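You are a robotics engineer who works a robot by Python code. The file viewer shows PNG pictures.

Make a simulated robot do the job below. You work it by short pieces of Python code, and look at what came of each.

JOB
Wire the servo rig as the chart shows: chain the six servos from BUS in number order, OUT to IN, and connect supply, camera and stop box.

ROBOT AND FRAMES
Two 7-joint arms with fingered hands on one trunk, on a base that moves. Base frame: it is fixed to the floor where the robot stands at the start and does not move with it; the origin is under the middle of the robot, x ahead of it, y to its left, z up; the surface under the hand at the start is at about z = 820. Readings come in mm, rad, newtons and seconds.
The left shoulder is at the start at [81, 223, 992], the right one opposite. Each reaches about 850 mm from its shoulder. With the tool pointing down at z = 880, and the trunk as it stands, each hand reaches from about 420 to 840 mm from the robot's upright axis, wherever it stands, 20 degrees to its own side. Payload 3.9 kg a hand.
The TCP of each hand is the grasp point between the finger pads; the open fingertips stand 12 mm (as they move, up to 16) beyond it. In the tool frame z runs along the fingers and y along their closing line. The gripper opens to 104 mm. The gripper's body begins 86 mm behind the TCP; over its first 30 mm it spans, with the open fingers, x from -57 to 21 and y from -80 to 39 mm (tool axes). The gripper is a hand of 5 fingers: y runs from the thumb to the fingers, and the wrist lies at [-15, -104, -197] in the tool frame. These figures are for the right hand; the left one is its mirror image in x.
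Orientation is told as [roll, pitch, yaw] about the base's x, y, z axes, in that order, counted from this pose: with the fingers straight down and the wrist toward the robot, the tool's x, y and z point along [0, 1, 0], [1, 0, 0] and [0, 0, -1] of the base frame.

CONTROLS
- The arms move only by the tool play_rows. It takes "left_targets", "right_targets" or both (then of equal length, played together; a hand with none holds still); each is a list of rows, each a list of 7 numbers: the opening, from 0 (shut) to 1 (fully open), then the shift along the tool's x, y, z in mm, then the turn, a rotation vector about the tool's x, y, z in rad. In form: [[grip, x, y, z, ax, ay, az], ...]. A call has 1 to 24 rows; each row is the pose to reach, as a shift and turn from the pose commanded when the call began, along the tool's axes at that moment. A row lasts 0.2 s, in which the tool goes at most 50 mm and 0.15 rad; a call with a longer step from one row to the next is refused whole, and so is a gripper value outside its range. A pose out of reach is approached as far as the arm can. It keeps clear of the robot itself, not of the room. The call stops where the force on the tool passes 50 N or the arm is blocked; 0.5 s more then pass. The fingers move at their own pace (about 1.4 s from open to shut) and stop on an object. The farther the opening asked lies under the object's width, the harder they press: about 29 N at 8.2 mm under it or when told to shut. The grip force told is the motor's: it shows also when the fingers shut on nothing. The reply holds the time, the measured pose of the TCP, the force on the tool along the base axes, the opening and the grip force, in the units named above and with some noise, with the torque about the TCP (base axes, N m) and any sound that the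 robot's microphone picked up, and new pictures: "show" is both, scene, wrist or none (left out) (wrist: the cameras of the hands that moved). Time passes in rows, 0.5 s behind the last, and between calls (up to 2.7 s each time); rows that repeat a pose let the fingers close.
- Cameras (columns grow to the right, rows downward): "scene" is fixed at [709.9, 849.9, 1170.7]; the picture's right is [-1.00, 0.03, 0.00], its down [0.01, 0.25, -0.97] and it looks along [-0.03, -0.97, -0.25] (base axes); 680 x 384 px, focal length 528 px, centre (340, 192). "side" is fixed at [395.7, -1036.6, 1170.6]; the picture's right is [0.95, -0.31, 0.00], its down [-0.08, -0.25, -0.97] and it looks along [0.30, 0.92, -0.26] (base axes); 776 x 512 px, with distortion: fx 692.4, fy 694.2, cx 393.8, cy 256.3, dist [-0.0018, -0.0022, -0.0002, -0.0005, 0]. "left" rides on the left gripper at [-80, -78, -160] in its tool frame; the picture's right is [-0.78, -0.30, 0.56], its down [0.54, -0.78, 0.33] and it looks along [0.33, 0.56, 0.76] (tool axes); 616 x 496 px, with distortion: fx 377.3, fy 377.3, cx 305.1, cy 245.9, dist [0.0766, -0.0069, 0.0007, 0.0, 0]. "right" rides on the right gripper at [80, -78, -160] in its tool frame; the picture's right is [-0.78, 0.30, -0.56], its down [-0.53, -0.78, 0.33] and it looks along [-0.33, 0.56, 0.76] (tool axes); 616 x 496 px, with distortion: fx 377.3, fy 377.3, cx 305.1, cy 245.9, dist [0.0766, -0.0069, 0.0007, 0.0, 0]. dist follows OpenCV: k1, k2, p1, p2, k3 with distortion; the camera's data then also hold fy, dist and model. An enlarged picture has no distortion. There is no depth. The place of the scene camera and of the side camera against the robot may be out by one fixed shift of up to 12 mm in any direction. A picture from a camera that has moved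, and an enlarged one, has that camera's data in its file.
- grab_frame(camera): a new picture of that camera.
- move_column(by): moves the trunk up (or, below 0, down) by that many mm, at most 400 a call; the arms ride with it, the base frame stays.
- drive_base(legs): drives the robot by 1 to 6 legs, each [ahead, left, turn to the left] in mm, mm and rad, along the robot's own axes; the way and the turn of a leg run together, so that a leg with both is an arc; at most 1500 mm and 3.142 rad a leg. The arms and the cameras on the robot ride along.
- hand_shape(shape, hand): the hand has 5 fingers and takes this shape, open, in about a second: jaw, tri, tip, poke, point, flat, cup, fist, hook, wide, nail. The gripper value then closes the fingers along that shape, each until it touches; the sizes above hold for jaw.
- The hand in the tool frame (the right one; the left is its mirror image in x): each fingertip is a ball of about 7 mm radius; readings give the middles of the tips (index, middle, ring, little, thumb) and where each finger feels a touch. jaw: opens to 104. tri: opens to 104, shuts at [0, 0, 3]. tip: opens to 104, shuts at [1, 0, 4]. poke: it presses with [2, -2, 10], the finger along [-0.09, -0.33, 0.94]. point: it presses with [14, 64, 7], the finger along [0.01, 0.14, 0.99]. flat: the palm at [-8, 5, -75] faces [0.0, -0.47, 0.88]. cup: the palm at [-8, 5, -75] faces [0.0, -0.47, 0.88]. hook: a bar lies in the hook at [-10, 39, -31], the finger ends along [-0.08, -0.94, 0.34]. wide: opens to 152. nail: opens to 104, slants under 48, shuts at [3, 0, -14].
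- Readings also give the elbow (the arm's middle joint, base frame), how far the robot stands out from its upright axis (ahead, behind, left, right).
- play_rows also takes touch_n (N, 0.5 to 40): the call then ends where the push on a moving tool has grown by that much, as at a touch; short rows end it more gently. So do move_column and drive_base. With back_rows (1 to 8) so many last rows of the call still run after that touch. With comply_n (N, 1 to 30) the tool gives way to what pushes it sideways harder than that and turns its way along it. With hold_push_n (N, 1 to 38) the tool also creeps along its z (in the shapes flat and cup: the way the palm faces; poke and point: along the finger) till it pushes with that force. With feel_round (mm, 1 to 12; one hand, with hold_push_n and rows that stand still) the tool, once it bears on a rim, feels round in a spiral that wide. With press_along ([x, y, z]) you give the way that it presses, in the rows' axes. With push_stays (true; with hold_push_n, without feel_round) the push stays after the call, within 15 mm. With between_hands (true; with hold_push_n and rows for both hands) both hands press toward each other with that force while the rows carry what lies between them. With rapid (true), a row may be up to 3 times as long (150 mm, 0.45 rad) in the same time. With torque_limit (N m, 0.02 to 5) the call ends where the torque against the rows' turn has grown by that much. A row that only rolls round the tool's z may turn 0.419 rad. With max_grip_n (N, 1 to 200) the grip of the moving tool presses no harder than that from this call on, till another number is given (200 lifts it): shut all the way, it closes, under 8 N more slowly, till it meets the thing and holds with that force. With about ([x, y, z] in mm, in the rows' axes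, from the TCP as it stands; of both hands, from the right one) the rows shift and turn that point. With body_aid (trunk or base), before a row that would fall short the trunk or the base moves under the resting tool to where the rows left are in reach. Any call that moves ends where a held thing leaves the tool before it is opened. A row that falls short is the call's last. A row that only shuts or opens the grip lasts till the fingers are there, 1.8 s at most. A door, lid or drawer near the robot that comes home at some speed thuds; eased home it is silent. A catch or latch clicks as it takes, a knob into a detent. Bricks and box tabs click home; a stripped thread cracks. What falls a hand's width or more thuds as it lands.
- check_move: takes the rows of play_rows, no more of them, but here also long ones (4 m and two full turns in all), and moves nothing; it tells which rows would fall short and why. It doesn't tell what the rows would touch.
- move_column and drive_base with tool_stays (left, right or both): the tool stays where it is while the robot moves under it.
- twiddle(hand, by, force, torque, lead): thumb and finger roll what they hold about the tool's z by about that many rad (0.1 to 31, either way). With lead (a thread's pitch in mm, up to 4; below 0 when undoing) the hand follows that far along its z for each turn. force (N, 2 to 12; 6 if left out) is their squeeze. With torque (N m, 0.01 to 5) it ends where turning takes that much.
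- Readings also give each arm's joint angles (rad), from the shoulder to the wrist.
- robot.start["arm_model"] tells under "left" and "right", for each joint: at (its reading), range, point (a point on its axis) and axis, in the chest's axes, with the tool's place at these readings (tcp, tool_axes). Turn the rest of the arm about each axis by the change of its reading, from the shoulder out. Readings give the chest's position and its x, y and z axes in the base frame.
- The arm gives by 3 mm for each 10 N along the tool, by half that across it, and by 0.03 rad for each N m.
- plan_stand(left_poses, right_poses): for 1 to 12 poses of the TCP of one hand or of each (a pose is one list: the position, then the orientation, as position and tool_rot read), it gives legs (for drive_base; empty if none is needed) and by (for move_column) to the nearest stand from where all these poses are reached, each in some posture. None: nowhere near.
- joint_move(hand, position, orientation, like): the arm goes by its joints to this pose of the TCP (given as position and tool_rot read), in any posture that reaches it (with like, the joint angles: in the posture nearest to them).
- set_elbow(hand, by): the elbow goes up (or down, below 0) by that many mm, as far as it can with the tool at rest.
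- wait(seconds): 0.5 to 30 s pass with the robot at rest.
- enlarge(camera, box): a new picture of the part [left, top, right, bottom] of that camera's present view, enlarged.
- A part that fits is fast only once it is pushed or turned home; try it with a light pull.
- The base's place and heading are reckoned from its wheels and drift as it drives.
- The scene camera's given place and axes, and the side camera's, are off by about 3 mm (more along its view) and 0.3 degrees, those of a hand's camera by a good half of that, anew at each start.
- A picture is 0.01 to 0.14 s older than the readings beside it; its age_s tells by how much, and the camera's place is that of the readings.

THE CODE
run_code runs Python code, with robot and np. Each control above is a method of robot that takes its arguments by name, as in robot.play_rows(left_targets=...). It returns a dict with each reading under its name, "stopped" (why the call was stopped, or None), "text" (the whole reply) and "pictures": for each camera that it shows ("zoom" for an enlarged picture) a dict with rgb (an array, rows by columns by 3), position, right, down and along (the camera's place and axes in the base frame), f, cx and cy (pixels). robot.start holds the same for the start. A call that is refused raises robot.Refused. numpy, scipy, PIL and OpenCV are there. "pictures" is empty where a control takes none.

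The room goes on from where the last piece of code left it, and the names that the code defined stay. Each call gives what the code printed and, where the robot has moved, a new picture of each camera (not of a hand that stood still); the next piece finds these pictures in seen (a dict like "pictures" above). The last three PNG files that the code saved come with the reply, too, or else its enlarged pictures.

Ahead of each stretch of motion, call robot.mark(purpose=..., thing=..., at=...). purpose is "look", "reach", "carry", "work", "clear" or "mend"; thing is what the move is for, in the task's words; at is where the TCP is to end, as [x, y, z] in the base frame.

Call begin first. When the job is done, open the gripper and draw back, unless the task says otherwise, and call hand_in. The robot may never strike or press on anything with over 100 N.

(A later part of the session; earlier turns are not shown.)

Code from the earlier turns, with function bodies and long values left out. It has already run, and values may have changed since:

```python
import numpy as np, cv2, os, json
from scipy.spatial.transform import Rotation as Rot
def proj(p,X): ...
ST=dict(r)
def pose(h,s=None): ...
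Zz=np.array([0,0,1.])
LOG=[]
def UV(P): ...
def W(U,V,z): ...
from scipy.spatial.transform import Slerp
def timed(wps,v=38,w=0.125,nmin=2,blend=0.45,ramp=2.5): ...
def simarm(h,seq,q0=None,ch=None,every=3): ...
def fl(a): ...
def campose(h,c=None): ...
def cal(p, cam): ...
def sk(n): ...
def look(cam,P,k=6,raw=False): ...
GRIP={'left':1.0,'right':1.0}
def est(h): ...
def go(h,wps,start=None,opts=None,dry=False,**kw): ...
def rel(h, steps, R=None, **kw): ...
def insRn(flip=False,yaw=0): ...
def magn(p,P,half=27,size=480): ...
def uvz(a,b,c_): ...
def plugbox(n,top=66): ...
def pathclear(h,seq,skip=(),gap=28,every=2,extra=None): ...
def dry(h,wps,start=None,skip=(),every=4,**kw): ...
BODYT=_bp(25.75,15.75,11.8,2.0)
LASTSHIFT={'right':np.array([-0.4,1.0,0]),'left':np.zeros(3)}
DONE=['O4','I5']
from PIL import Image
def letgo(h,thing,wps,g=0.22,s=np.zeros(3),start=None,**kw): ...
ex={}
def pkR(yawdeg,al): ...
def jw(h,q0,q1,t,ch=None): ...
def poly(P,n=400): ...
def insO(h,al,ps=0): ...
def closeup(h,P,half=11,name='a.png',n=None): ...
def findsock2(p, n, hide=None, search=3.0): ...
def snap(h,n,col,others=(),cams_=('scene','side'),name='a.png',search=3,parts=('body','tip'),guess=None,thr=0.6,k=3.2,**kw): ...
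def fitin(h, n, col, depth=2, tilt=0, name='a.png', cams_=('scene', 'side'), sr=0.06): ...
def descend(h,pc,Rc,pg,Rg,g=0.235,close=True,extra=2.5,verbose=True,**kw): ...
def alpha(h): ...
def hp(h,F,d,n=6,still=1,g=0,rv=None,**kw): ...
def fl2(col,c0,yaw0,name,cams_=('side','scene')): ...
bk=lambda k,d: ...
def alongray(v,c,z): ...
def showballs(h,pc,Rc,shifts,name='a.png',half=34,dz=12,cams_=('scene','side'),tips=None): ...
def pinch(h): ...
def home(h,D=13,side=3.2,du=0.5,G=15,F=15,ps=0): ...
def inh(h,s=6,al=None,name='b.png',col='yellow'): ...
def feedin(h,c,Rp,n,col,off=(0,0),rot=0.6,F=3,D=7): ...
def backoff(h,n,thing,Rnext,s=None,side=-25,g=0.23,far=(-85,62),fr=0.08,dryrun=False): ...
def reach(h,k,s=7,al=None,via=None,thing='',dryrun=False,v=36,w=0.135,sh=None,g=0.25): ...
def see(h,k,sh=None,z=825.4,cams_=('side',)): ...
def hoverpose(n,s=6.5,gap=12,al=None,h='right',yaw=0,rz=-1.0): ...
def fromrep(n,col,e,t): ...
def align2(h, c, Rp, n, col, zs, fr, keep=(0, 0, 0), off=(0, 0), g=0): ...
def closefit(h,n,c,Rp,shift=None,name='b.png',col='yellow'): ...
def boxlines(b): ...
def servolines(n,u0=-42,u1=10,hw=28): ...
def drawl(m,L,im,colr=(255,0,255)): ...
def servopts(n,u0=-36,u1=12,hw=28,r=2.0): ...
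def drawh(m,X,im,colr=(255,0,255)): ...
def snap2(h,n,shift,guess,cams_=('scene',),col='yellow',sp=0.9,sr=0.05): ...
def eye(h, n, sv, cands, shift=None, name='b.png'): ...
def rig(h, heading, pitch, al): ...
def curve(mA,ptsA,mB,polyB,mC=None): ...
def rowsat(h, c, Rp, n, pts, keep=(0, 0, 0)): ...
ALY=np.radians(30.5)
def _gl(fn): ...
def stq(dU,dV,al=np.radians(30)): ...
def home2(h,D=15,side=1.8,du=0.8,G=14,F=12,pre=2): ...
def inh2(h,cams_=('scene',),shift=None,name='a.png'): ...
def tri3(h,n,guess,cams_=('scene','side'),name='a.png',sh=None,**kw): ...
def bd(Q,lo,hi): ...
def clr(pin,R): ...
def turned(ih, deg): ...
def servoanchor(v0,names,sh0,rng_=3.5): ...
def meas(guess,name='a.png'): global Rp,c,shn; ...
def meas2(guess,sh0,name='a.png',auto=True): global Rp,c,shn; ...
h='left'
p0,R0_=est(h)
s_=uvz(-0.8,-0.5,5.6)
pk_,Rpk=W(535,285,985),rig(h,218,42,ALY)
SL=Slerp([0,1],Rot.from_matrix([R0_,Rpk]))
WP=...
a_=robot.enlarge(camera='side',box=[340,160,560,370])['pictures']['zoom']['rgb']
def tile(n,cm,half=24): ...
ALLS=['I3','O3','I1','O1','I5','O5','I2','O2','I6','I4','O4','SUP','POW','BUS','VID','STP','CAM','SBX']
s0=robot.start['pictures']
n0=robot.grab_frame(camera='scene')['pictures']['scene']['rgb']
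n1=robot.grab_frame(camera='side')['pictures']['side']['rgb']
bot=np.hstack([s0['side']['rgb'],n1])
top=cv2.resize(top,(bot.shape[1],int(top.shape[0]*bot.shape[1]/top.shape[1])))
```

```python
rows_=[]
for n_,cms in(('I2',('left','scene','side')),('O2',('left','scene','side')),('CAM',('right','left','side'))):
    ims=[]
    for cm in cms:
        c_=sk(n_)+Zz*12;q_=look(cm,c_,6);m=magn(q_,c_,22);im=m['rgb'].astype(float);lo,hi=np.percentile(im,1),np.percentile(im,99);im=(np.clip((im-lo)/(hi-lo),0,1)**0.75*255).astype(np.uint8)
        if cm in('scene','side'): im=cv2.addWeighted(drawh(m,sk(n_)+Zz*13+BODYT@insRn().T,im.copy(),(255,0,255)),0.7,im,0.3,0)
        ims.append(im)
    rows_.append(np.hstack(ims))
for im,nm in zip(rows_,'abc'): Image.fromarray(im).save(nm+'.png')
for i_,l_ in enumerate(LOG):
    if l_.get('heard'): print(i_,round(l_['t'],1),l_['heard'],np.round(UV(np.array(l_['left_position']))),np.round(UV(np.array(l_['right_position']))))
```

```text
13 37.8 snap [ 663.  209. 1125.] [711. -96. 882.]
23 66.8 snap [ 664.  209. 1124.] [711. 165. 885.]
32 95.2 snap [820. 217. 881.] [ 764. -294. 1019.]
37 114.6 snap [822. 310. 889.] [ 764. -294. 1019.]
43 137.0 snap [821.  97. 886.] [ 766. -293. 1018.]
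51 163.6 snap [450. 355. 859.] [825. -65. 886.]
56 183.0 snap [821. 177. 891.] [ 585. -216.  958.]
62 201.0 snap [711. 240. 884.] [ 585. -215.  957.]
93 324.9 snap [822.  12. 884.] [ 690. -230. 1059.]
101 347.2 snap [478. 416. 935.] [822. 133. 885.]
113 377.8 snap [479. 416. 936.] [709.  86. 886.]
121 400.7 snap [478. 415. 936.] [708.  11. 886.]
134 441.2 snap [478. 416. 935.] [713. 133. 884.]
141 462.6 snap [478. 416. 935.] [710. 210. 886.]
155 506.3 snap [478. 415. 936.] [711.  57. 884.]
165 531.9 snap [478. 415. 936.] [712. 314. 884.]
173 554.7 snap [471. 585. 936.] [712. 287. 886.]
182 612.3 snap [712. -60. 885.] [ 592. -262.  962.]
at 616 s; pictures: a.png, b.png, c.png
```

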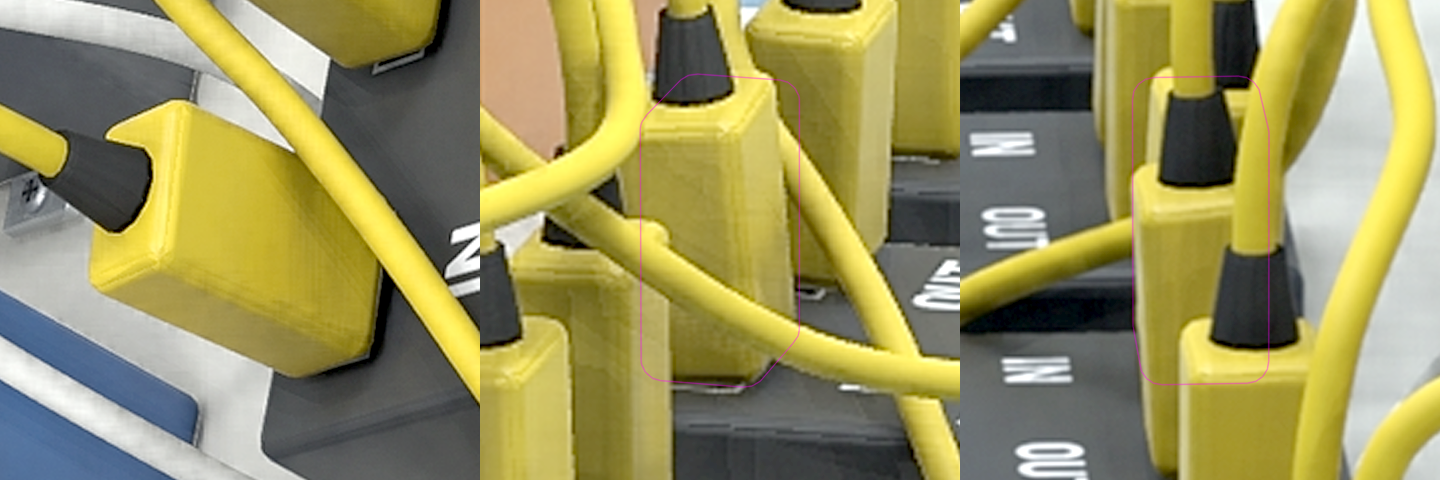

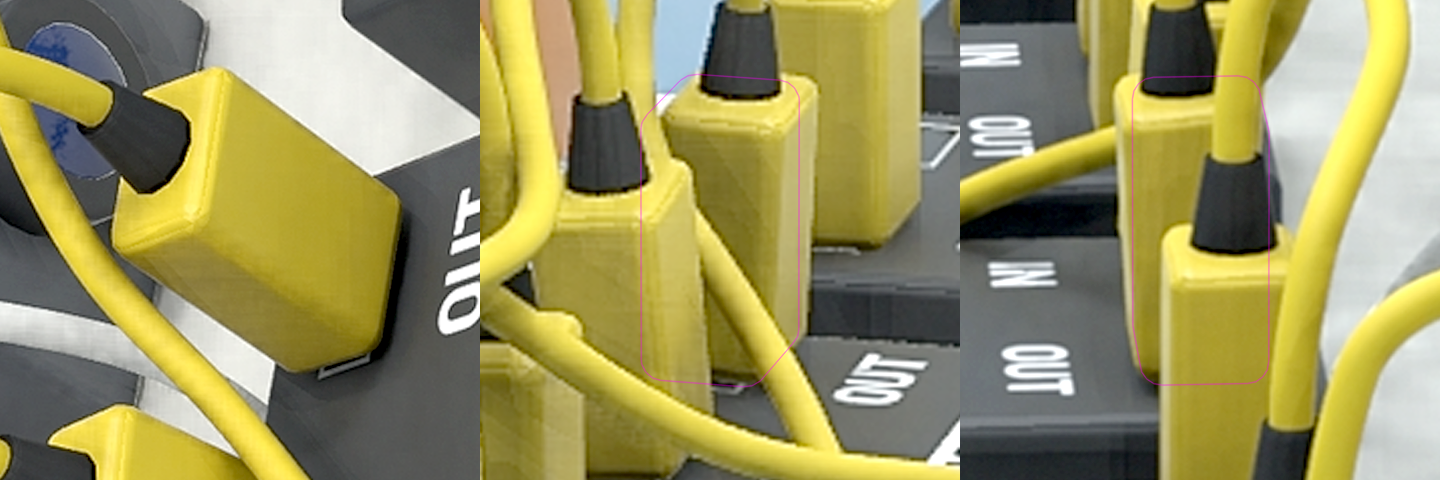

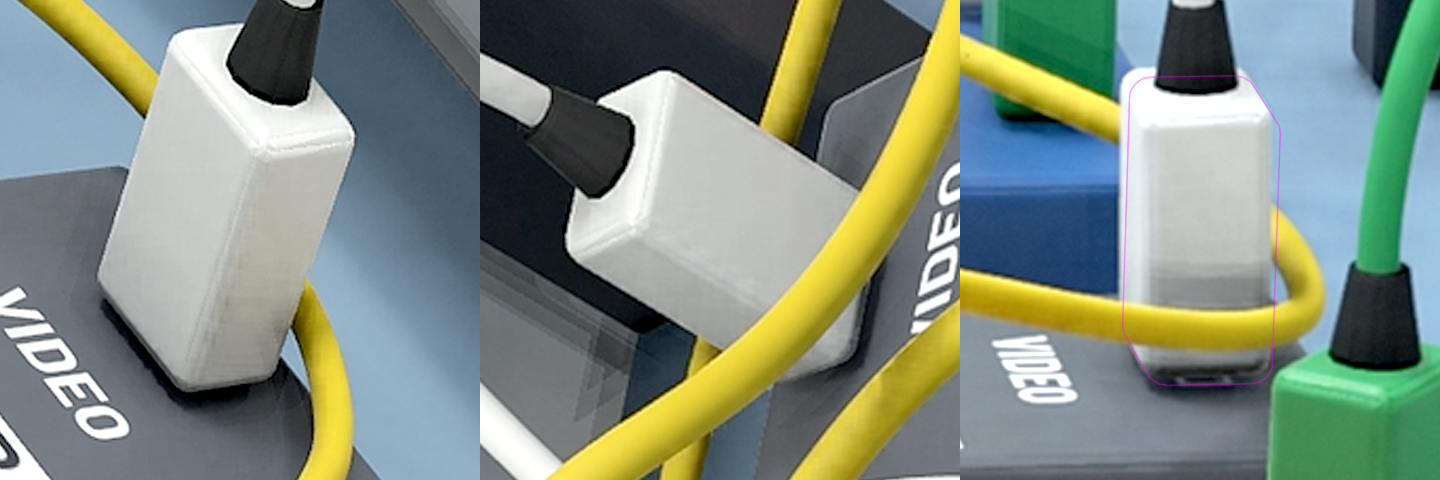

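```python
h='left';LASTSHIFT[h]=np.array([0.9,0.7,0.0]);PIN=np.array([-0.5,0.9,5.0])
def atpin(P,R): return P-LASTSHIFT[h]-R@PIN
RA=rig(h,180,90,np.radians(30));RC=rig(h,180,90,np.radians(43))
tI2=sk('I2')+uvz(2.2,0,35.8);tO2=sk('O2')+uvz(-1.5,0,36.2);tCAM=sk('CAM')+uvz(-0.6,0,36.4)
p0,R0_=est(h);SL=Slerp([0,1],Rot.from_matrix([R0_,RA]))
W1_=[(W(600,160,965),SL(0.6).as_matrix(),0.3),(atpin(tI2+uvz(-45,3,24),RA),RA,0.15),(atpin(tI2+uvz(-14,0,5),RA),RA,0.15),(atpin(tI2,RA),RA,0.15)]
seq=dry(h,W1_,v=30,w=0.13,every=3)
GRIP[h]=0.15
W3_=[(atpin(tO2+uvz(-22,0,14),RA),RA,0.15),(atpin(tO2+uvz(-32,-6,70),RA),RA,0.15),(atpin(tCAM+uvz(-100,15,100),RC),RC,0.15),(atpin(tCAM+uvz(-25,0,50),RC),RC,0.15),(atpin(tCAM+uvz(-5,0,10),RC),RC,0.15),(atpin(tCAM,RC),RC,0.15)]
sq=timed([(atpin(tO2,RA),RA,0.15)]+W3_,v=30,w=0.13);simarm(h,sq,q0=[1.6,0.2,-1.55,1.7,0.4,-0.8,-0.15],every=3);pathclear(h,sq,());GRIP[h]=0.6
a_=robot.enlarge(camera='left',box=[190,10,380,210])['pictures']['zoom']['rgb'];Image.fromarray(a_).save('a.png')
a_=robot.enlarge(camera='scene',box=[275,160,365,250])['pictures']['zoom']['rgb'];Image.fromarray(a_).save('b.png')
a_=robot.enlarge(camera='side',box=[375,180,505,320])['pictures']['zoom']['rgb'];Image.fromarray(a_).save('c.png')
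```

```text
13 rows; every row is in reach
0 [592. 128. 982.] [ 1.63  0.67 -1.07  2.06  1.41 -1.39  0.1 ] m 0.46 el [ 462.  481. 1050.] err 0.0 0.0
3 [608.  59. 973.] [ 1.61  0.52 -1.16  2.08  1.15 -1.27  0.  ] m 0.43 el [ 486.  440. 1040.] err 0.0 0.0
6 [631. -15. 957.] [ 1.56  0.38 -1.27  2.02  0.87 -1.09 -0.17] m 0.5 el [ 502.  395. 1021.] err 0.0 0.0
9 [671. -80. 928.] [ 1.5   0.26 -1.39  1.82  0.66 -0.8  -0.41] m 0.67 el [508. 359. 996.] err 0.0 0.0
12 [715. -99. 903.] [ 1.49  0.2  -1.44  1.61  0.69 -0.64 -0.51] m 0.6 el [511. 337. 992.] err 0.0 0.0
clear [('plugO2', -2.1, 12, [-2, 18, -2]), ('plugI2', -1.8, 12, [-1, -15, 5]), ('plugO5', 9.8, 12, [0, -23, -11]), ('servo2', 26.9, 12, [-1, -15, 5]), ('servo5', 31.2, 12, [-1, -15, 5]), ('plugI5', 34.7, 12, [0, -30, -24])]
0 [ 697. -125.  908.] [ 1.63  0.14 -1.6   1.61  0.6  -0.61 -0.25] m 0.54 el [ 519.  317. 1033.] err 0.0 0.0
3 [ 677. -130.  974.] [ 1.78  0.13 -1.56  1.66  0.81 -0.7  -0.27] m 0.53 el [ 520.  314. 1085.] err 0.0 0.0
6 [ 734. -174.  991.] [ 1.88 -0.1  -1.56  1.13  1.48 -0.66 -0.78] m 0.3 el [ 513.  240. 1114.] err 0.0 0.0
9 [ 789. -199.  935.] [ 1.72 -0.3  -1.49  0.68  1.63 -0.64 -1.21] m 0.1 el [ 500.  176. 1066.] err 0.0 0.0
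11 [ 801. -202.  910.] [ 1.67 -0.37 -1.44  0.52  1.68 -0.63 -1.37] m 0.03 el [ 491.  155. 1050.] err 0.0 0.0
clear [('plugCAM', -1.5, 11, [-1, -15, 5]), ('plugO2', 1.0, 0, [-1, -15, 5]), ('plugI2', 1.5, 0, [-1, -15, 5]), ('plugI6', 15.6, 0, [-2, 18, -2]), ('camera', 27.2, 11, [-1, -15, 5]), ('servo2', 31.7, 0, [-1, -15, 5])]
at 616 s; pictures: scene, side, a.png, b.png, c.png
```

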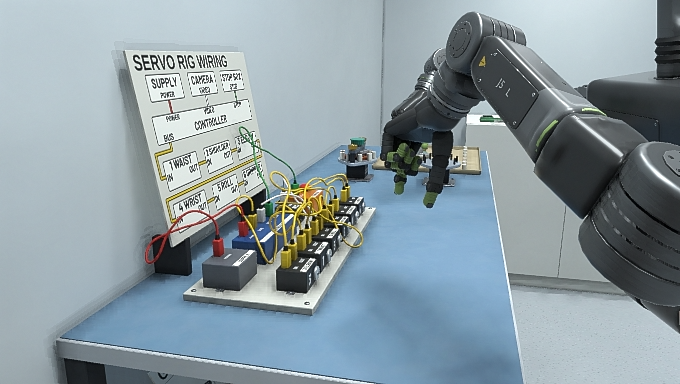

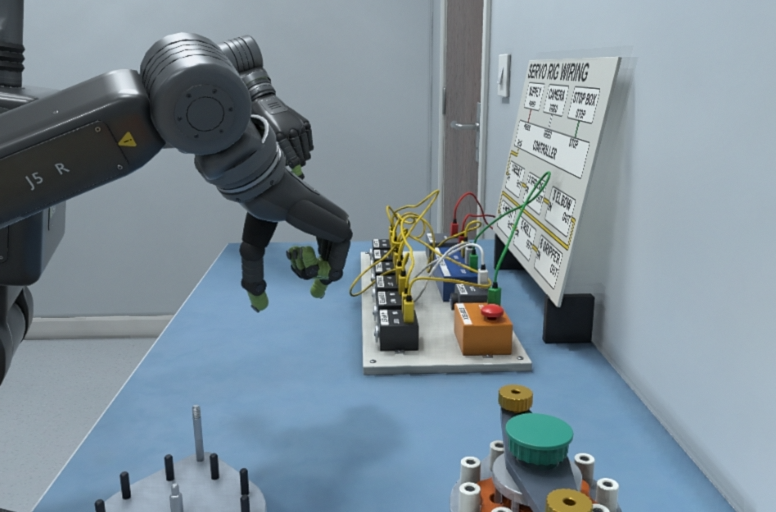

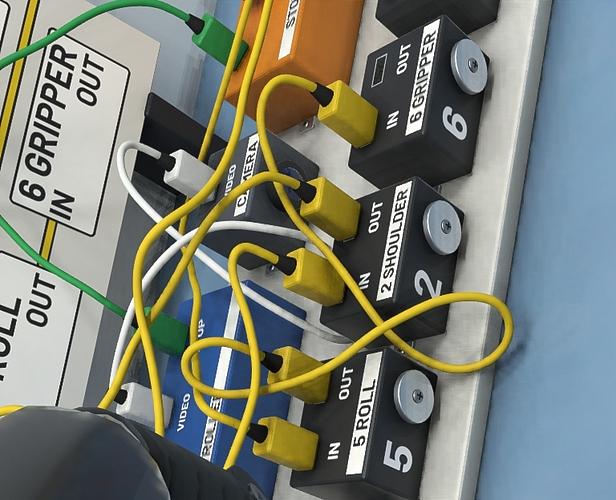

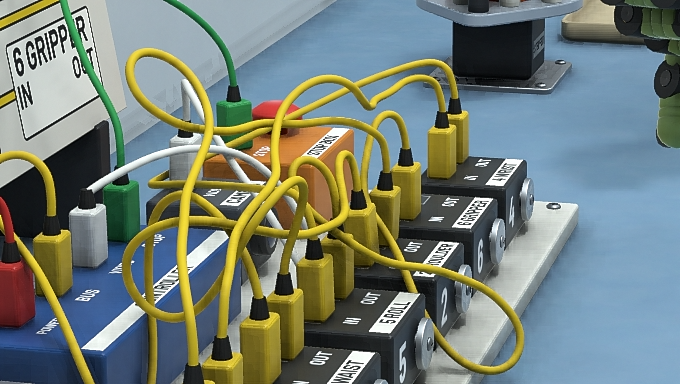

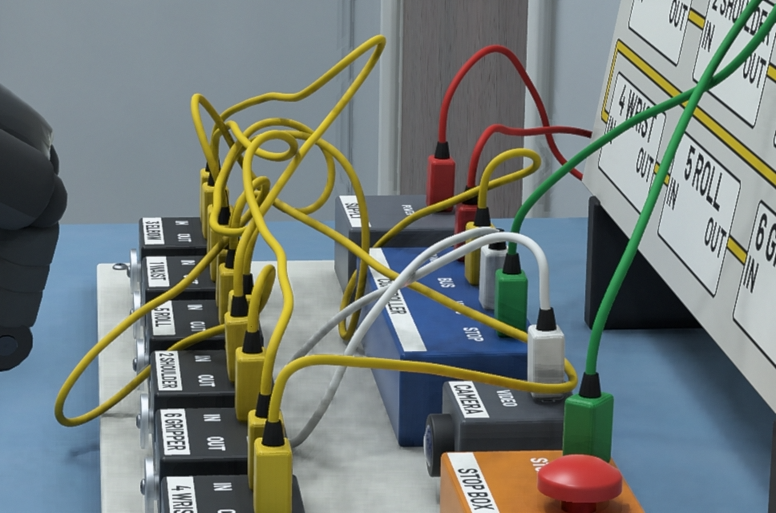

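```python
h='right';LASTSHIFT[h]=np.array([0.9,1.3,-2.4]);PIN=np.array([0.5,0.3,5.0])
RA=rig(h,180,90,np.radians(31));RC=rig(h,180,90,np.radians(43))
p0,R0_=est(h);SL=Slerp([0,1],Rot.from_matrix([R0_,RA]))
W1_=[(W(612,-80,968),SL(0.42).as_matrix(),0.3),(W(642,50,950),SL(0.9).as_matrix(),0.18),(atpin(tI2+uvz(-38,-2,21),RA),RA,0.145),(atpin(tI2+uvz(-13,0,5),RA),RA,0.145),(atpin(tI2,RA),RA,0.145)]
seq=dry(h,W1_,v=34,w=0.13,every=3)
g0_=GRIP[h];GRIP[h]=0.145
W3_=[(atpin(tO2+uvz(-22,0,14),RA),RA,0.15),(atpin(tO2+uvz(-34,-8,70),RA),RA,0.15),(atpin(tCAM+uvz(-100,5,105),RC),RC,0.15),(atpin(tCAM+uvz(-28,0,50),RC),RC,0.15),(atpin(tCAM+uvz(-7,0,9),RC),RC,0.15),(atpin(tCAM,RC),RC,0.15)]
sq=timed([(atpin(tO2,RA),RA,0.15)]+W3_,v=30,w=0.13);simarm(h,sq,q0=[1.8,0.9,-1.8,2.1,0.3,-0.8,0.4],every=3);pathclear(h,sq,());GRIP[h]=g0_
```

```text
16 rows; every row is in reach
0 [ 508. -398.  961.] [ 2.09  1.8  -1.58  1.83  1.95 -1.35 -0.22] m 0.66 el [ 144. -478. 1044.] err 0.0 0.0
3 [ 540. -313.  965.] [ 2.09  1.72 -1.59  2.11  1.76 -1.14 -0.14] m 0.4 el [ 167. -481. 1052.] err 0.0 0.0
6 [ 577. -227.  964.] [ 2.06  1.54 -1.63  2.32  1.42 -0.96 -0.01] m 0.2 el [ 223. -481. 1072.] err 0.0 0.0
9 [ 610. -162.  957.] [ 1.99  1.34 -1.69  2.4   0.98 -0.88  0.08] m 0.11 el [ 286. -468. 1086.] err 0.0 0.0
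12 [ 659. -104.  936.] [ 1.85  1.1  -1.75  2.34  0.53 -0.83  0.09] m 0.18 el [ 358. -438. 1082.] err 0.0 0.0
15 [ 715. -101.  905.] [ 1.77  1.01 -1.78  2.13  0.41 -0.69  0.06] m 0.38 el [ 385. -420. 1068.] err 0.0 0.0
clear [('plugI2', -2.3, 15, [1, 14, 6]), ('plugO2', -1.8, 15, [1, -15, 5]), ('plugO5', 13.4, 15, [2, 22, -9]), ('servo2', 29.2, 15, [1, -15, 5]), ('plugI6', 34.2, 15, [0, -30, -24]), ('servo5', 35.1, 15, [1, 14, 6])]
0 [ 697. -127.  910.] [ 1.92  1.1  -1.94  2.19  0.4  -0.63  0.11] m 0.32 el [ 357. -437. 1088.] err 0.0 0.0
3 [ 675. -134.  978.] [ 2.18  1.16 -1.97  2.26  0.78 -0.67 -0.09] m 0.25 el [ 330. -447. 1122.] err 0.0 0.0
6 [ 730. -181.  998.] [ 2.32  1.09 -2.06  1.9   1.52 -0.57 -0.68] m 0.51 el [ 337. -437. 1148.] err 0.0 0.0
9 [ 786. -200.  937.] [ 2.13  1.   -2.08  1.68  1.62 -0.41 -0.88] m 0.49 el [ 373. -420. 1130.] err 0.0 0.0
11 [ 800. -204.  912.] [ 2.06  0.97 -2.07  1.62  1.66 -0.36 -0.95] m 0.49 el [ 385. -414. 1120.] err 0.0 0.0
clear [('plugCAM', -1.7, 11, [1, 14, 6]), ('plugO2', 2.0, 0, [1, 14, 6]), ('plugI2', 5.3, 0, [1, 14, 6]), ('plugI6', 14.3, 0, [1, -18, 0]), ('camera', 29.6, 11, [1, -15, 5]), ('servo2', 34.4, 0, [1, -15, 5])]
at 616 s; pictures: scene, side
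```

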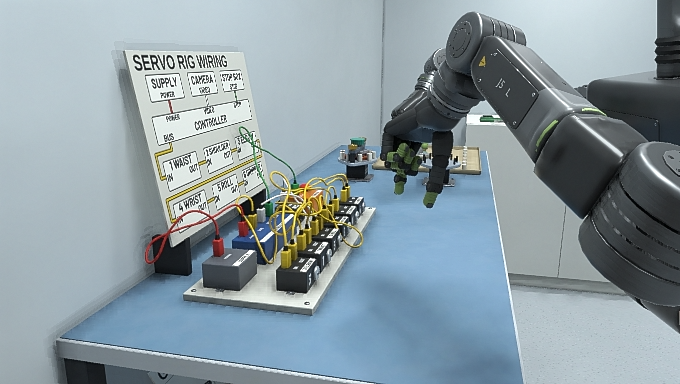

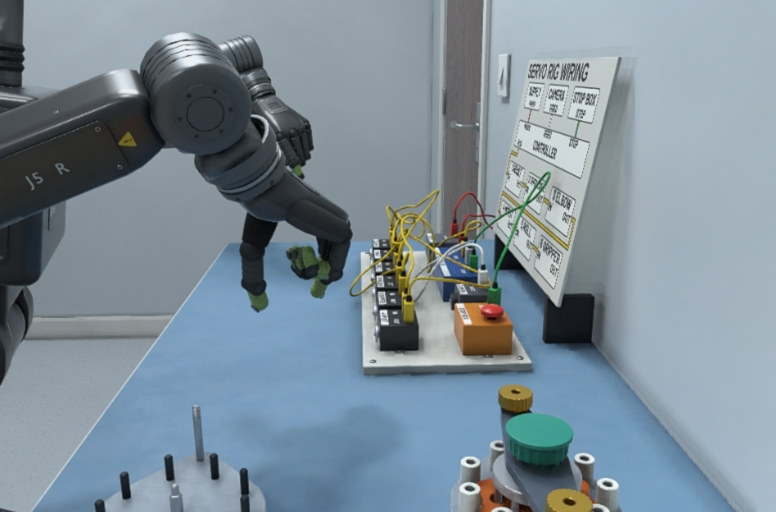

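```python
robot.mark(purpose='mend',thing='yellow plug in servo 2 IN: press it straight and fully home',at=fl(atpin(tI2,RA)))
r=go(h,W1_[:3]+[(atpin(tI2+uvz(-11,0,4),RA),RA,0.145)],v=34,w=0.13)
def chk(n,name='a.png',half=26,sh=None):
    sh=LASTSHIFT[h] if sh is None else sh
    P_=sk(n)+Zz*22;raw=look(h,P_-sh,3,raw=True);pc,Rc=campose(h,raw);vh=cal(raw,h);vh['position']=vh['position']+sh;ims=[]
    ft=np.array(ST[h+'_fingertips']);B=[pc+sh+Rc@(ft[0]+2.7*np.array([0,-0.5,0.86])),pc+sh+Rc@(ft[4]+2.7*np.array([0,0.5,0.86]))]
    for q_ in(vh,look('scene',P_,6),look('side',P_,6)):
        m=magn(q_,P_,half);im=drawh(m,sk(n)+Zz*13+BODYT@insRn().T,m['rgb'].copy(),(255,0,255))
        for b,rad in zip(B,(6.6,7.6)):
            u,v_=proj(m,b);u2,_=proj(m,b+rad*m['right']);cv2.circle(im,(int(u),int(v_)),int(abs(u2-u)),(0,255,255),1)
        ims.append(im)
    Image.fromarray(np.hstack(ims)).save(name);print('balls from socket',np.round(UV(B[0])-UV(sk(n)),1),np.round(UV(B[1])-UV(sk(n)),1));return (B[0]+B[1])/2
mid_=chk('I2')
```

```text
t 620.7 pos [704.3, -98.3, 907.6] rot [-1.027, -0.001, 1.312] F [0.0, 0.8, 0.5] T [0.0, 0.01, -0.02] w 15.8 gf 0.1
  q [1.766, 1.03, -1.752, 2.187, 0.431, -0.73, 0.054] elbow [383.6, -423.1, 1066.5] tips [0.9, 13.7, 3.9] [0.6, -15.9, 2.9]
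  > right joints allow a turn about the tool's z of: [3.491, -4.014]
balls from socket [-8.9 12.7 38.7] [ -9.5 -14.2  39.5]
at 621 s; pictures: scene, right, side, a.png
```

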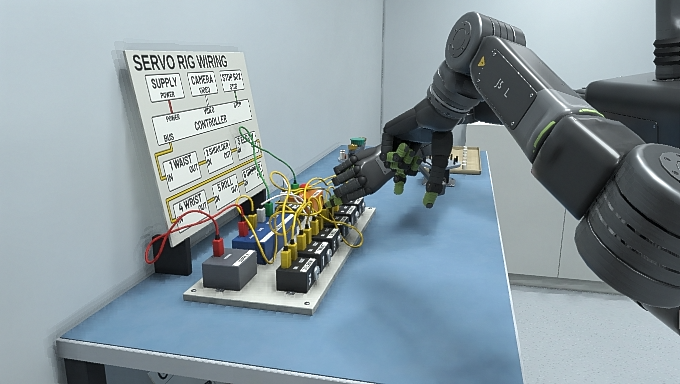

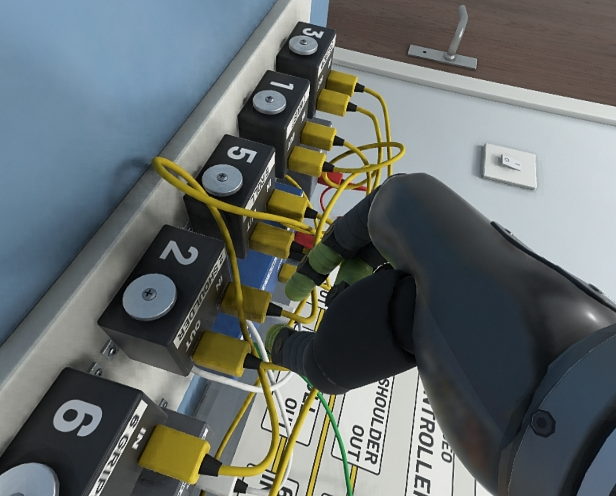

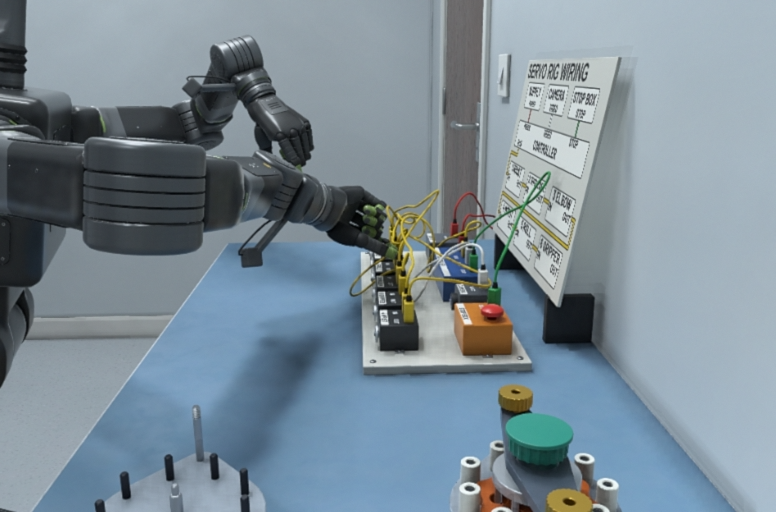

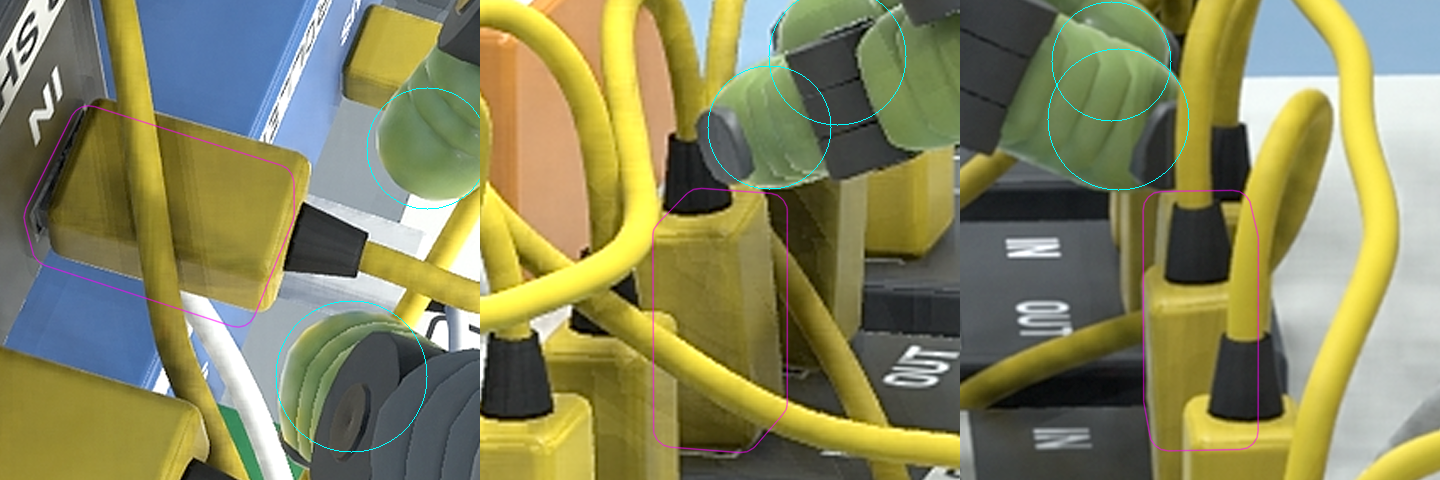

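```python
def shoulderpress(d0,lat,D=11,side=1.3,G=7,F=11.5):
    sg=1 if h=='right' else -1;g=GRIP[h];d0=np.array(d0,float)
    st=[(g,d0*np.array([1,1,1])*0.5),(g,d0),(0,d0),(0,d0-Zz*0.3)]
    for d in np.linspace(0,D,int(D/1.4)+1)[1:]:
        f=min(1,d/7);st.append((0,d0+uvz(lat[0]*f,(lat[1]-sg*side)*f,-d)))
    p0=pose(h)[0];r=rel(h,st,touch_n=F,max_grip_n=G);print('moved',np.round(UV(pose(h)[0])-UV(p0),1),r.get('heard'));return r
r=shoulderpress(uvz(10.8,2.0,-1.8),(-1.8,0))
mid_=chk('I2')
```

```text
t 624.0 pos [711.5, -98.4, 901.3] rot [-1.034, -0.003, 1.31] F [-1.4, 0.3, 9.8] T [-0.03, -0.09, -0.01] w 0.1 gf 4.7
  q [1.763, 1.016, -1.772, 2.152, 0.398, -0.7, 0.073] elbow [387.3, -420.1, 1062.6] tips [1.9, 1.5, 3.1] [-4.0, -5.1, 3.0]
  > right_touch: [[0.7, 1.5, 9.3], -, -, -, -]
  > right joints allow a turn about the tool's z of: [3.491, -4.014]
moved [ 7.   1.7 -6.3] None
balls from socket [-2.   2.1 32.3] [ 1.  -1.8 37.5]
at 624 s; pictures: scene, right, side, a.png
```

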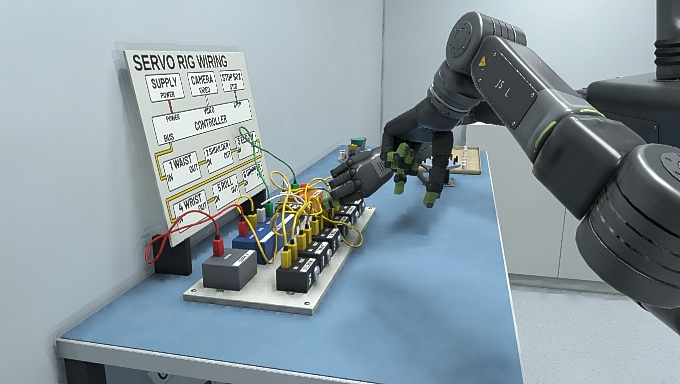

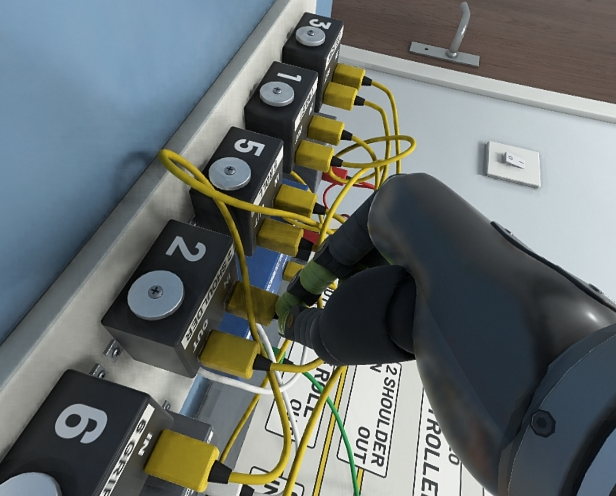

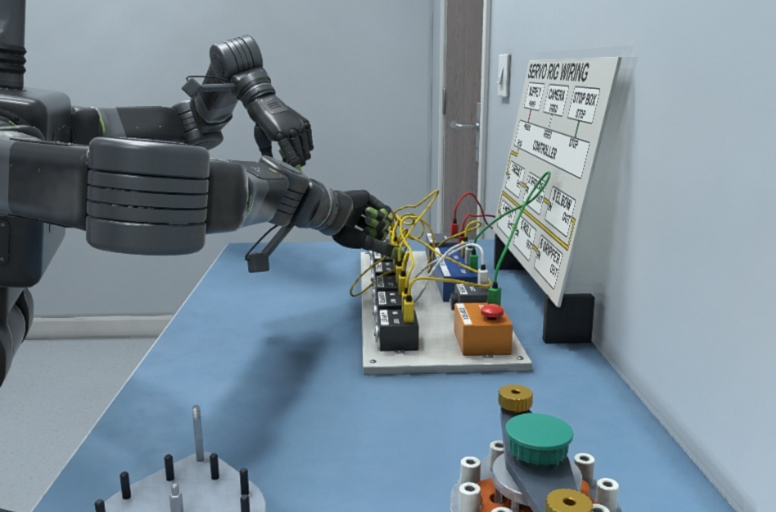

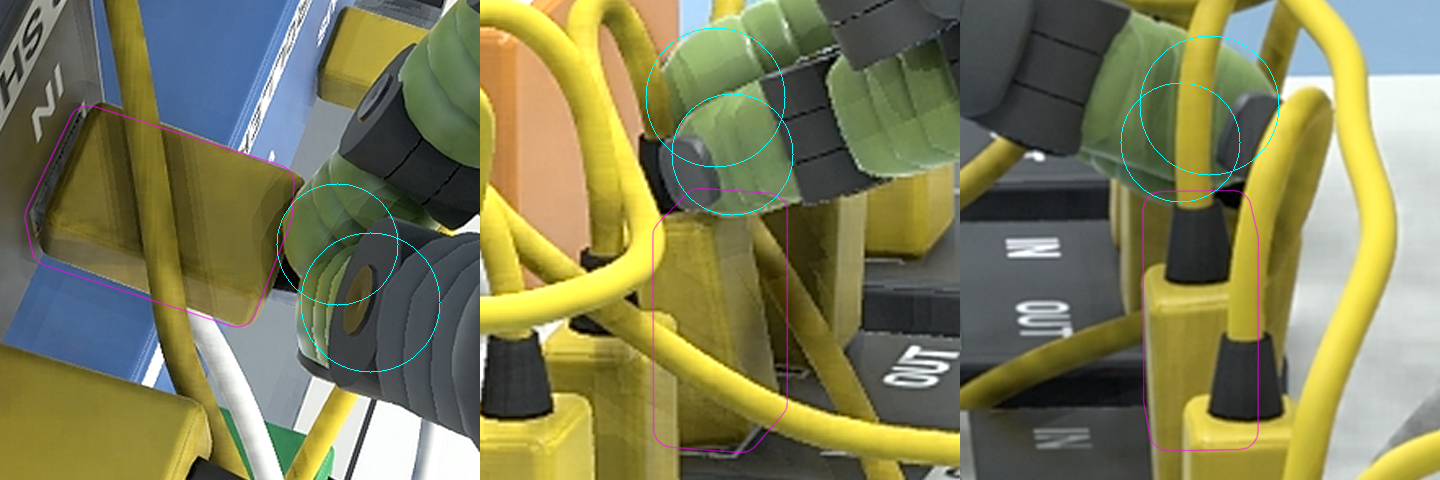

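```python
robot.mark(purpose='mend',thing='yellow plug in servo 2 IN: take the fingers off it',at=fl(est(h)[0]+uvz(-1,0,5)))
r=rel(h,[(0.06,uvz(-1.5,0.5,6)),(0.145,uvz(-2.5,1.0,10.5)),(0.145,uvz(-2.5,1.0,11))])
mid_=chk('I2')
closeup(h,sk('I2')+Zz*5,14,'b.png','I2')
```

```text
t 625.1 pos [711.2, -98.1, 907.9] rot [-1.026, -0.001, 1.311] F [-0.5, 0.6, -0.5] T [0.03, 0.01, 0.03] w 13.8 gf 0.0
  q [1.787, 1.018, -1.77, 2.164, 0.436, -0.714, 0.056] elbow [387.5, -422.5, 1066.5] tips [1.2, 14.6, 3.4] [-0.3, -16.2, 1.9]
  > right joints allow a turn about the tool's z of: [3.142, -2.618]
balls from socket [-3.5 15.  39.3] [ -3.9 -13.1  41.3]
at 625 s; pictures: scene, right, side, a.png, b.png
```

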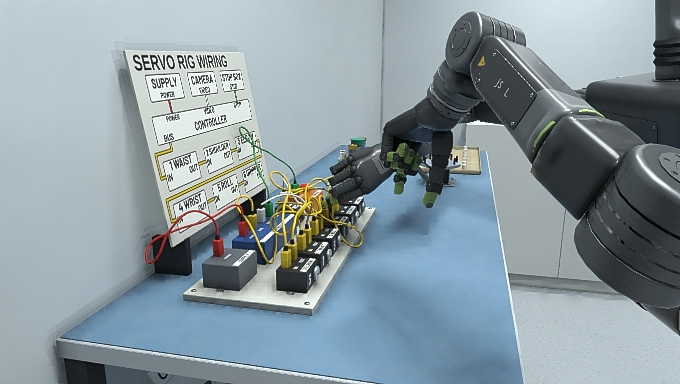

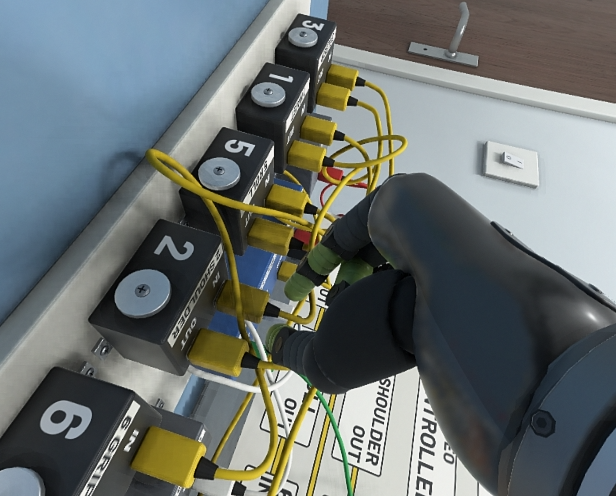

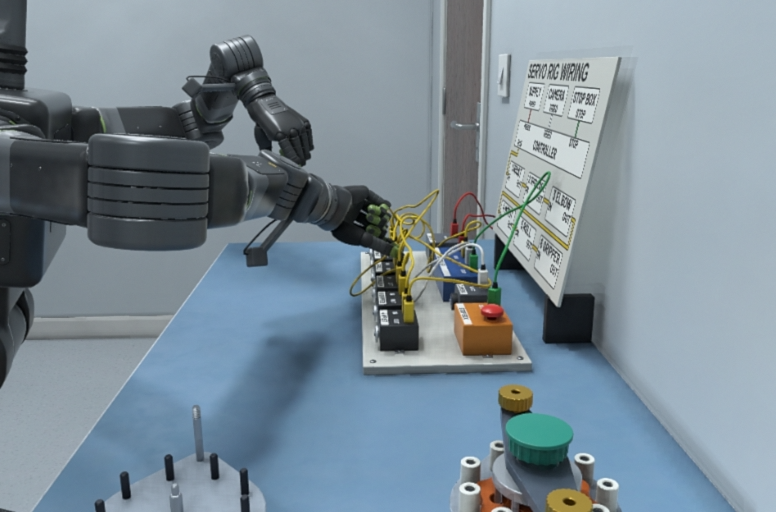

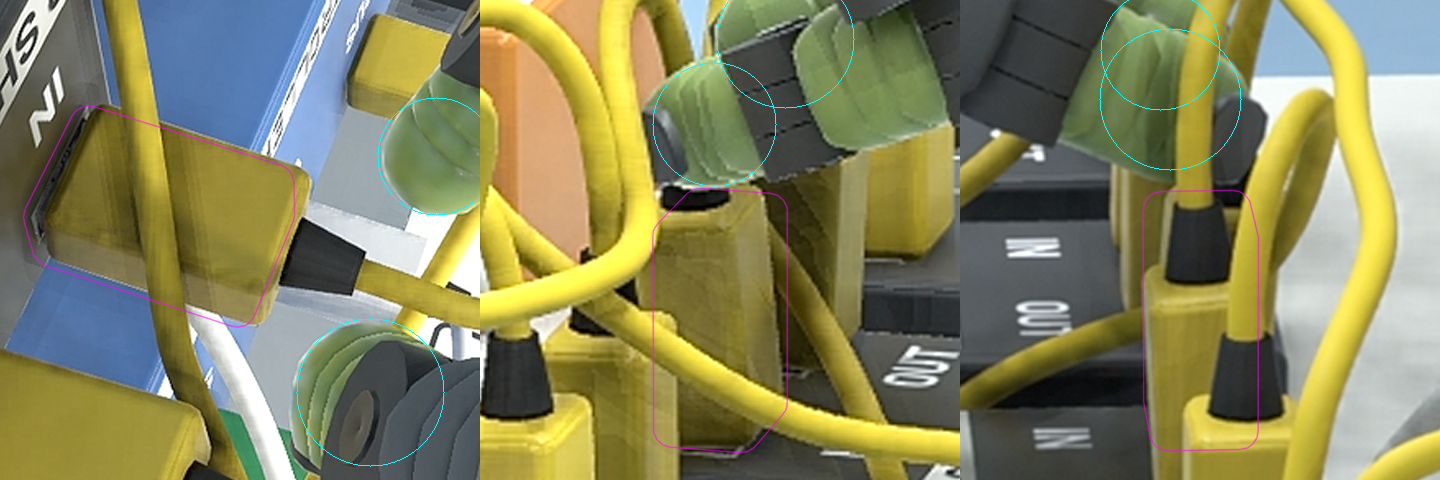

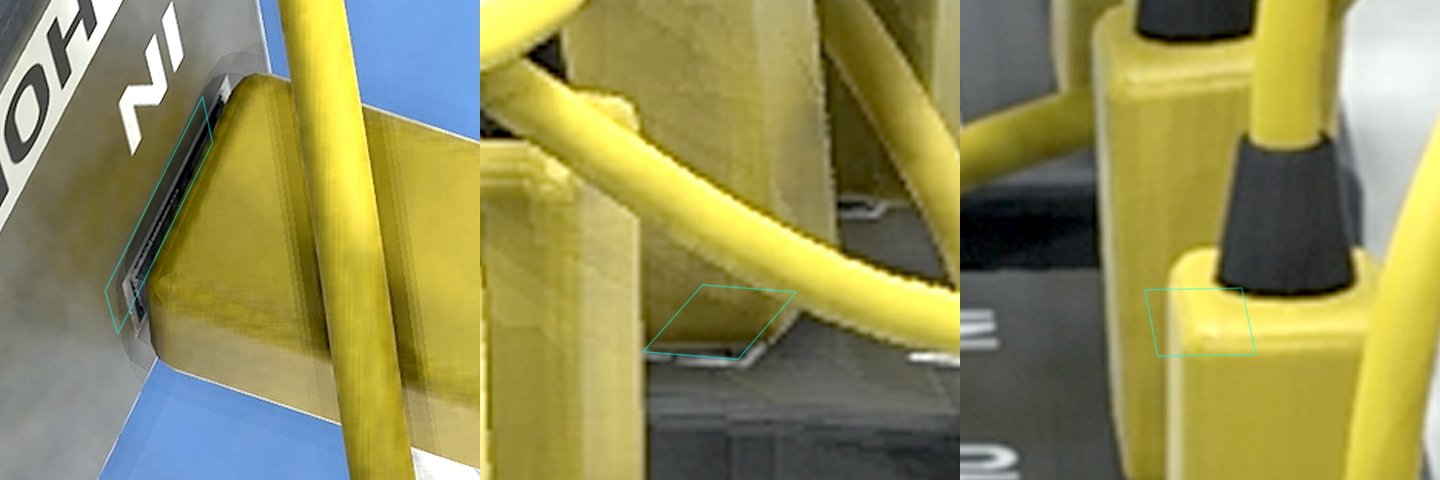

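```python
def shoulders(d0,lat,g=0.085,D=10,side=1.2,F=11.5):
    sg=1 if h=='right' else -1;d0=np.array(d0,float)
    st=[((g+GRIP[h])/2,d0*0.55),(g,d0)]
    for d in np.linspace(0,D,int(D/1.4)+1)[1:]:
        f=np.clip((d-2)/6,0,1);st.append((g,d0+uvz(lat[0]*f,(lat[1]-sg*side)*f,-d)))
    p0=pose(h)[0];r=rel(h,st,touch_n=F);print('moved',np.round(UV(pose(h)[0])-UV(p0),1),r.get('heard'));return r
robot.mark(purpose='mend',thing='yellow plug in servo 2 IN: press it straight and fully home',at=fl(est(h)[0]+uvz(3,0,-7)))
r=shoulders(uvz(5,0.4,-3.8),(-1.3,0))
mid_=chk('I2')
closeup(h,sk('I2')+Zz*5,14,'b.png','I2')
```

```text
t 627.5 pos [713.3, -99.6, 896.0] rot [-1.027, -0.002, 1.311] F [0.3, 0.4, 3.5] T [-0.01, -0.03, -0.01] w 10.4 gf 0.1
  q [1.742, 1.014, -1.765, 2.143, 0.389, -0.696, 0.072] elbow [384.0, -421.3, 1060.4] tips [0.0, 13.0, 4.1] [-1.9, -14.0, 2.4]
  > right_touch: [[-0.1, 7.1, 5.0], -, -, -, [1.0, -9.4, 4.7]]
  > right joints allow a turn about the tool's z of: [3.665, -4.014]
moved [  2.4  -0.9 -11.9] None
balls from socket [ 1.4 13.  27.1] [  0.9 -11.3  29.5]
at 627 s; pictures: scene, right, side, a.png, b.png
```

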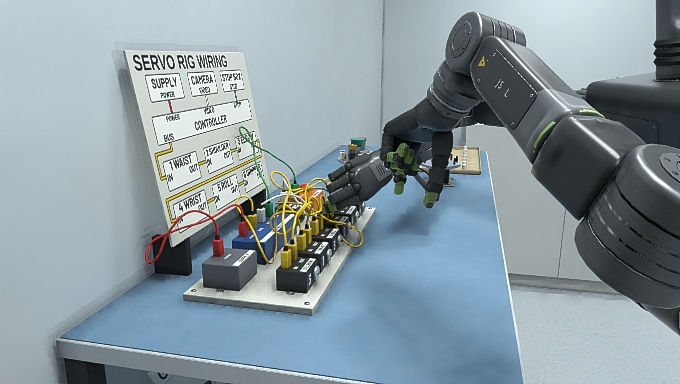

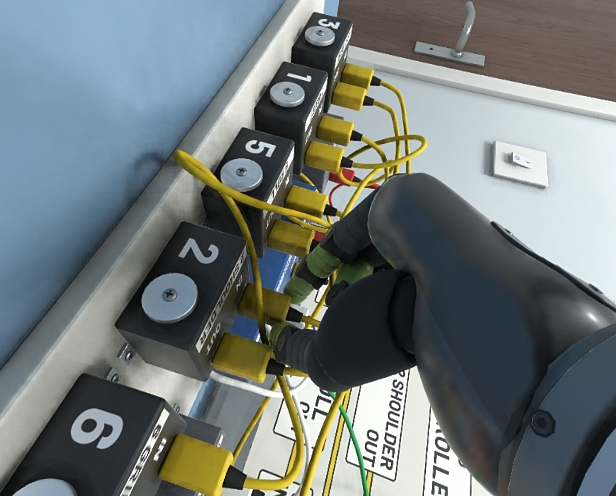

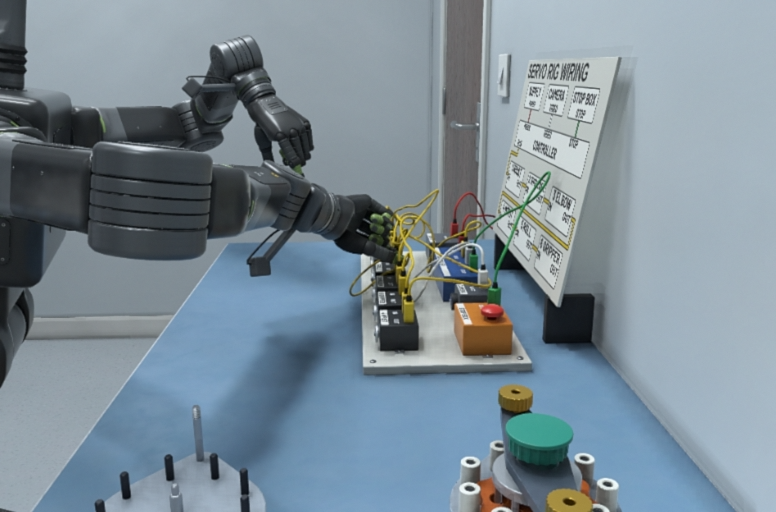

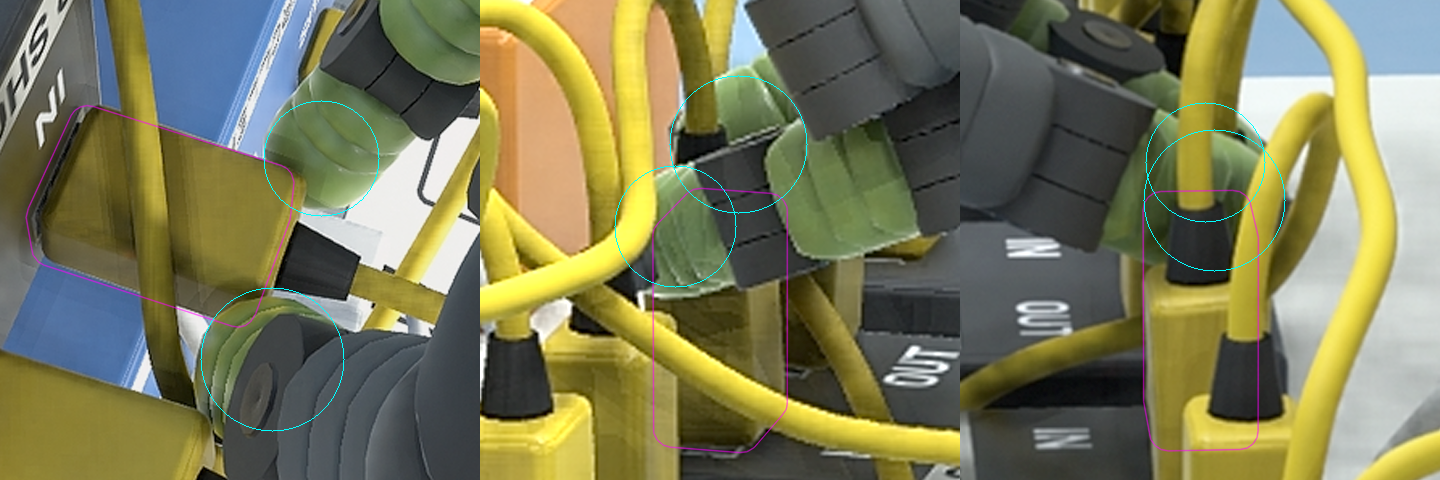

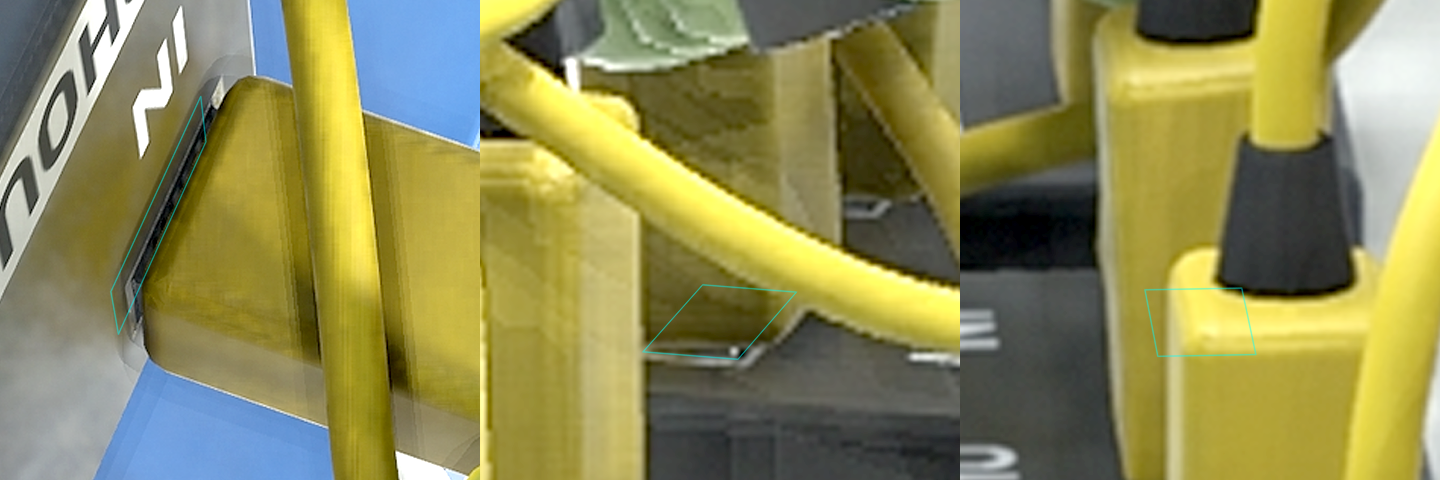

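```python
st=[(0.085,uvz(0,0,-1.5)),(0.05,uvz(0,0,-2.5)),(0.05,uvz(-0.2,0,-3))]+[(0.05,uvz(-0.2-0.5*min(1,d/4),-0.6*min(1,d/5),-3-d)) for d in(1.3,2.6,3.9,5.2,6.5)]
p0=pose(h)[0];r=rel(h,st,touch_n=9,max_grip_n=13);print('moved',np.round(UV(pose(h)[0])-UV(p0),1),r.get('heard'))
mid_=chk('I2')
closeup(h,sk('I2')+Zz*5,14,'b.png','I2')
```

```text
STOPPED: stopped in row 8 (right hand): the force on the tool changed by as much as was asked; the commanded pose now lies on the row's line, as far along as the tool got
t 630.1 pos [712.4, -98.2, 892.6] rot [-1.04, -0.006, 1.313] F [-0.4, -0.1, 4.4] T [-0.01, -0.01, 0.07] w 9.9 gf 13.2
  q [1.719, 1.019, -1.754, 2.15, 0.353, -0.698, 0.082] elbow [384.7, -422.4, 1057.9] tips [1.6, 12.8, 3.8] [-3.7, -12.1, 2.3]
  > right_touch: [[2.0, 7.7, 3.0], -, -, -, [-1.3, -7.9, 4.1]]
  > right joints allow a turn about the tool's z of: [3.491, -4.014]
  > stopped in row 8 (right hand): the force on the tool changed by as much as was asked; the commanded pose now lies on the row's line, as far along as the tool got
moved [-1.2  1.1 -3.4] None
balls from socket [-0.6 12.7 22.9] [ 0.9 -9.5 28.1]
at 630 s; pictures: scene, side, a.png, b.png
```

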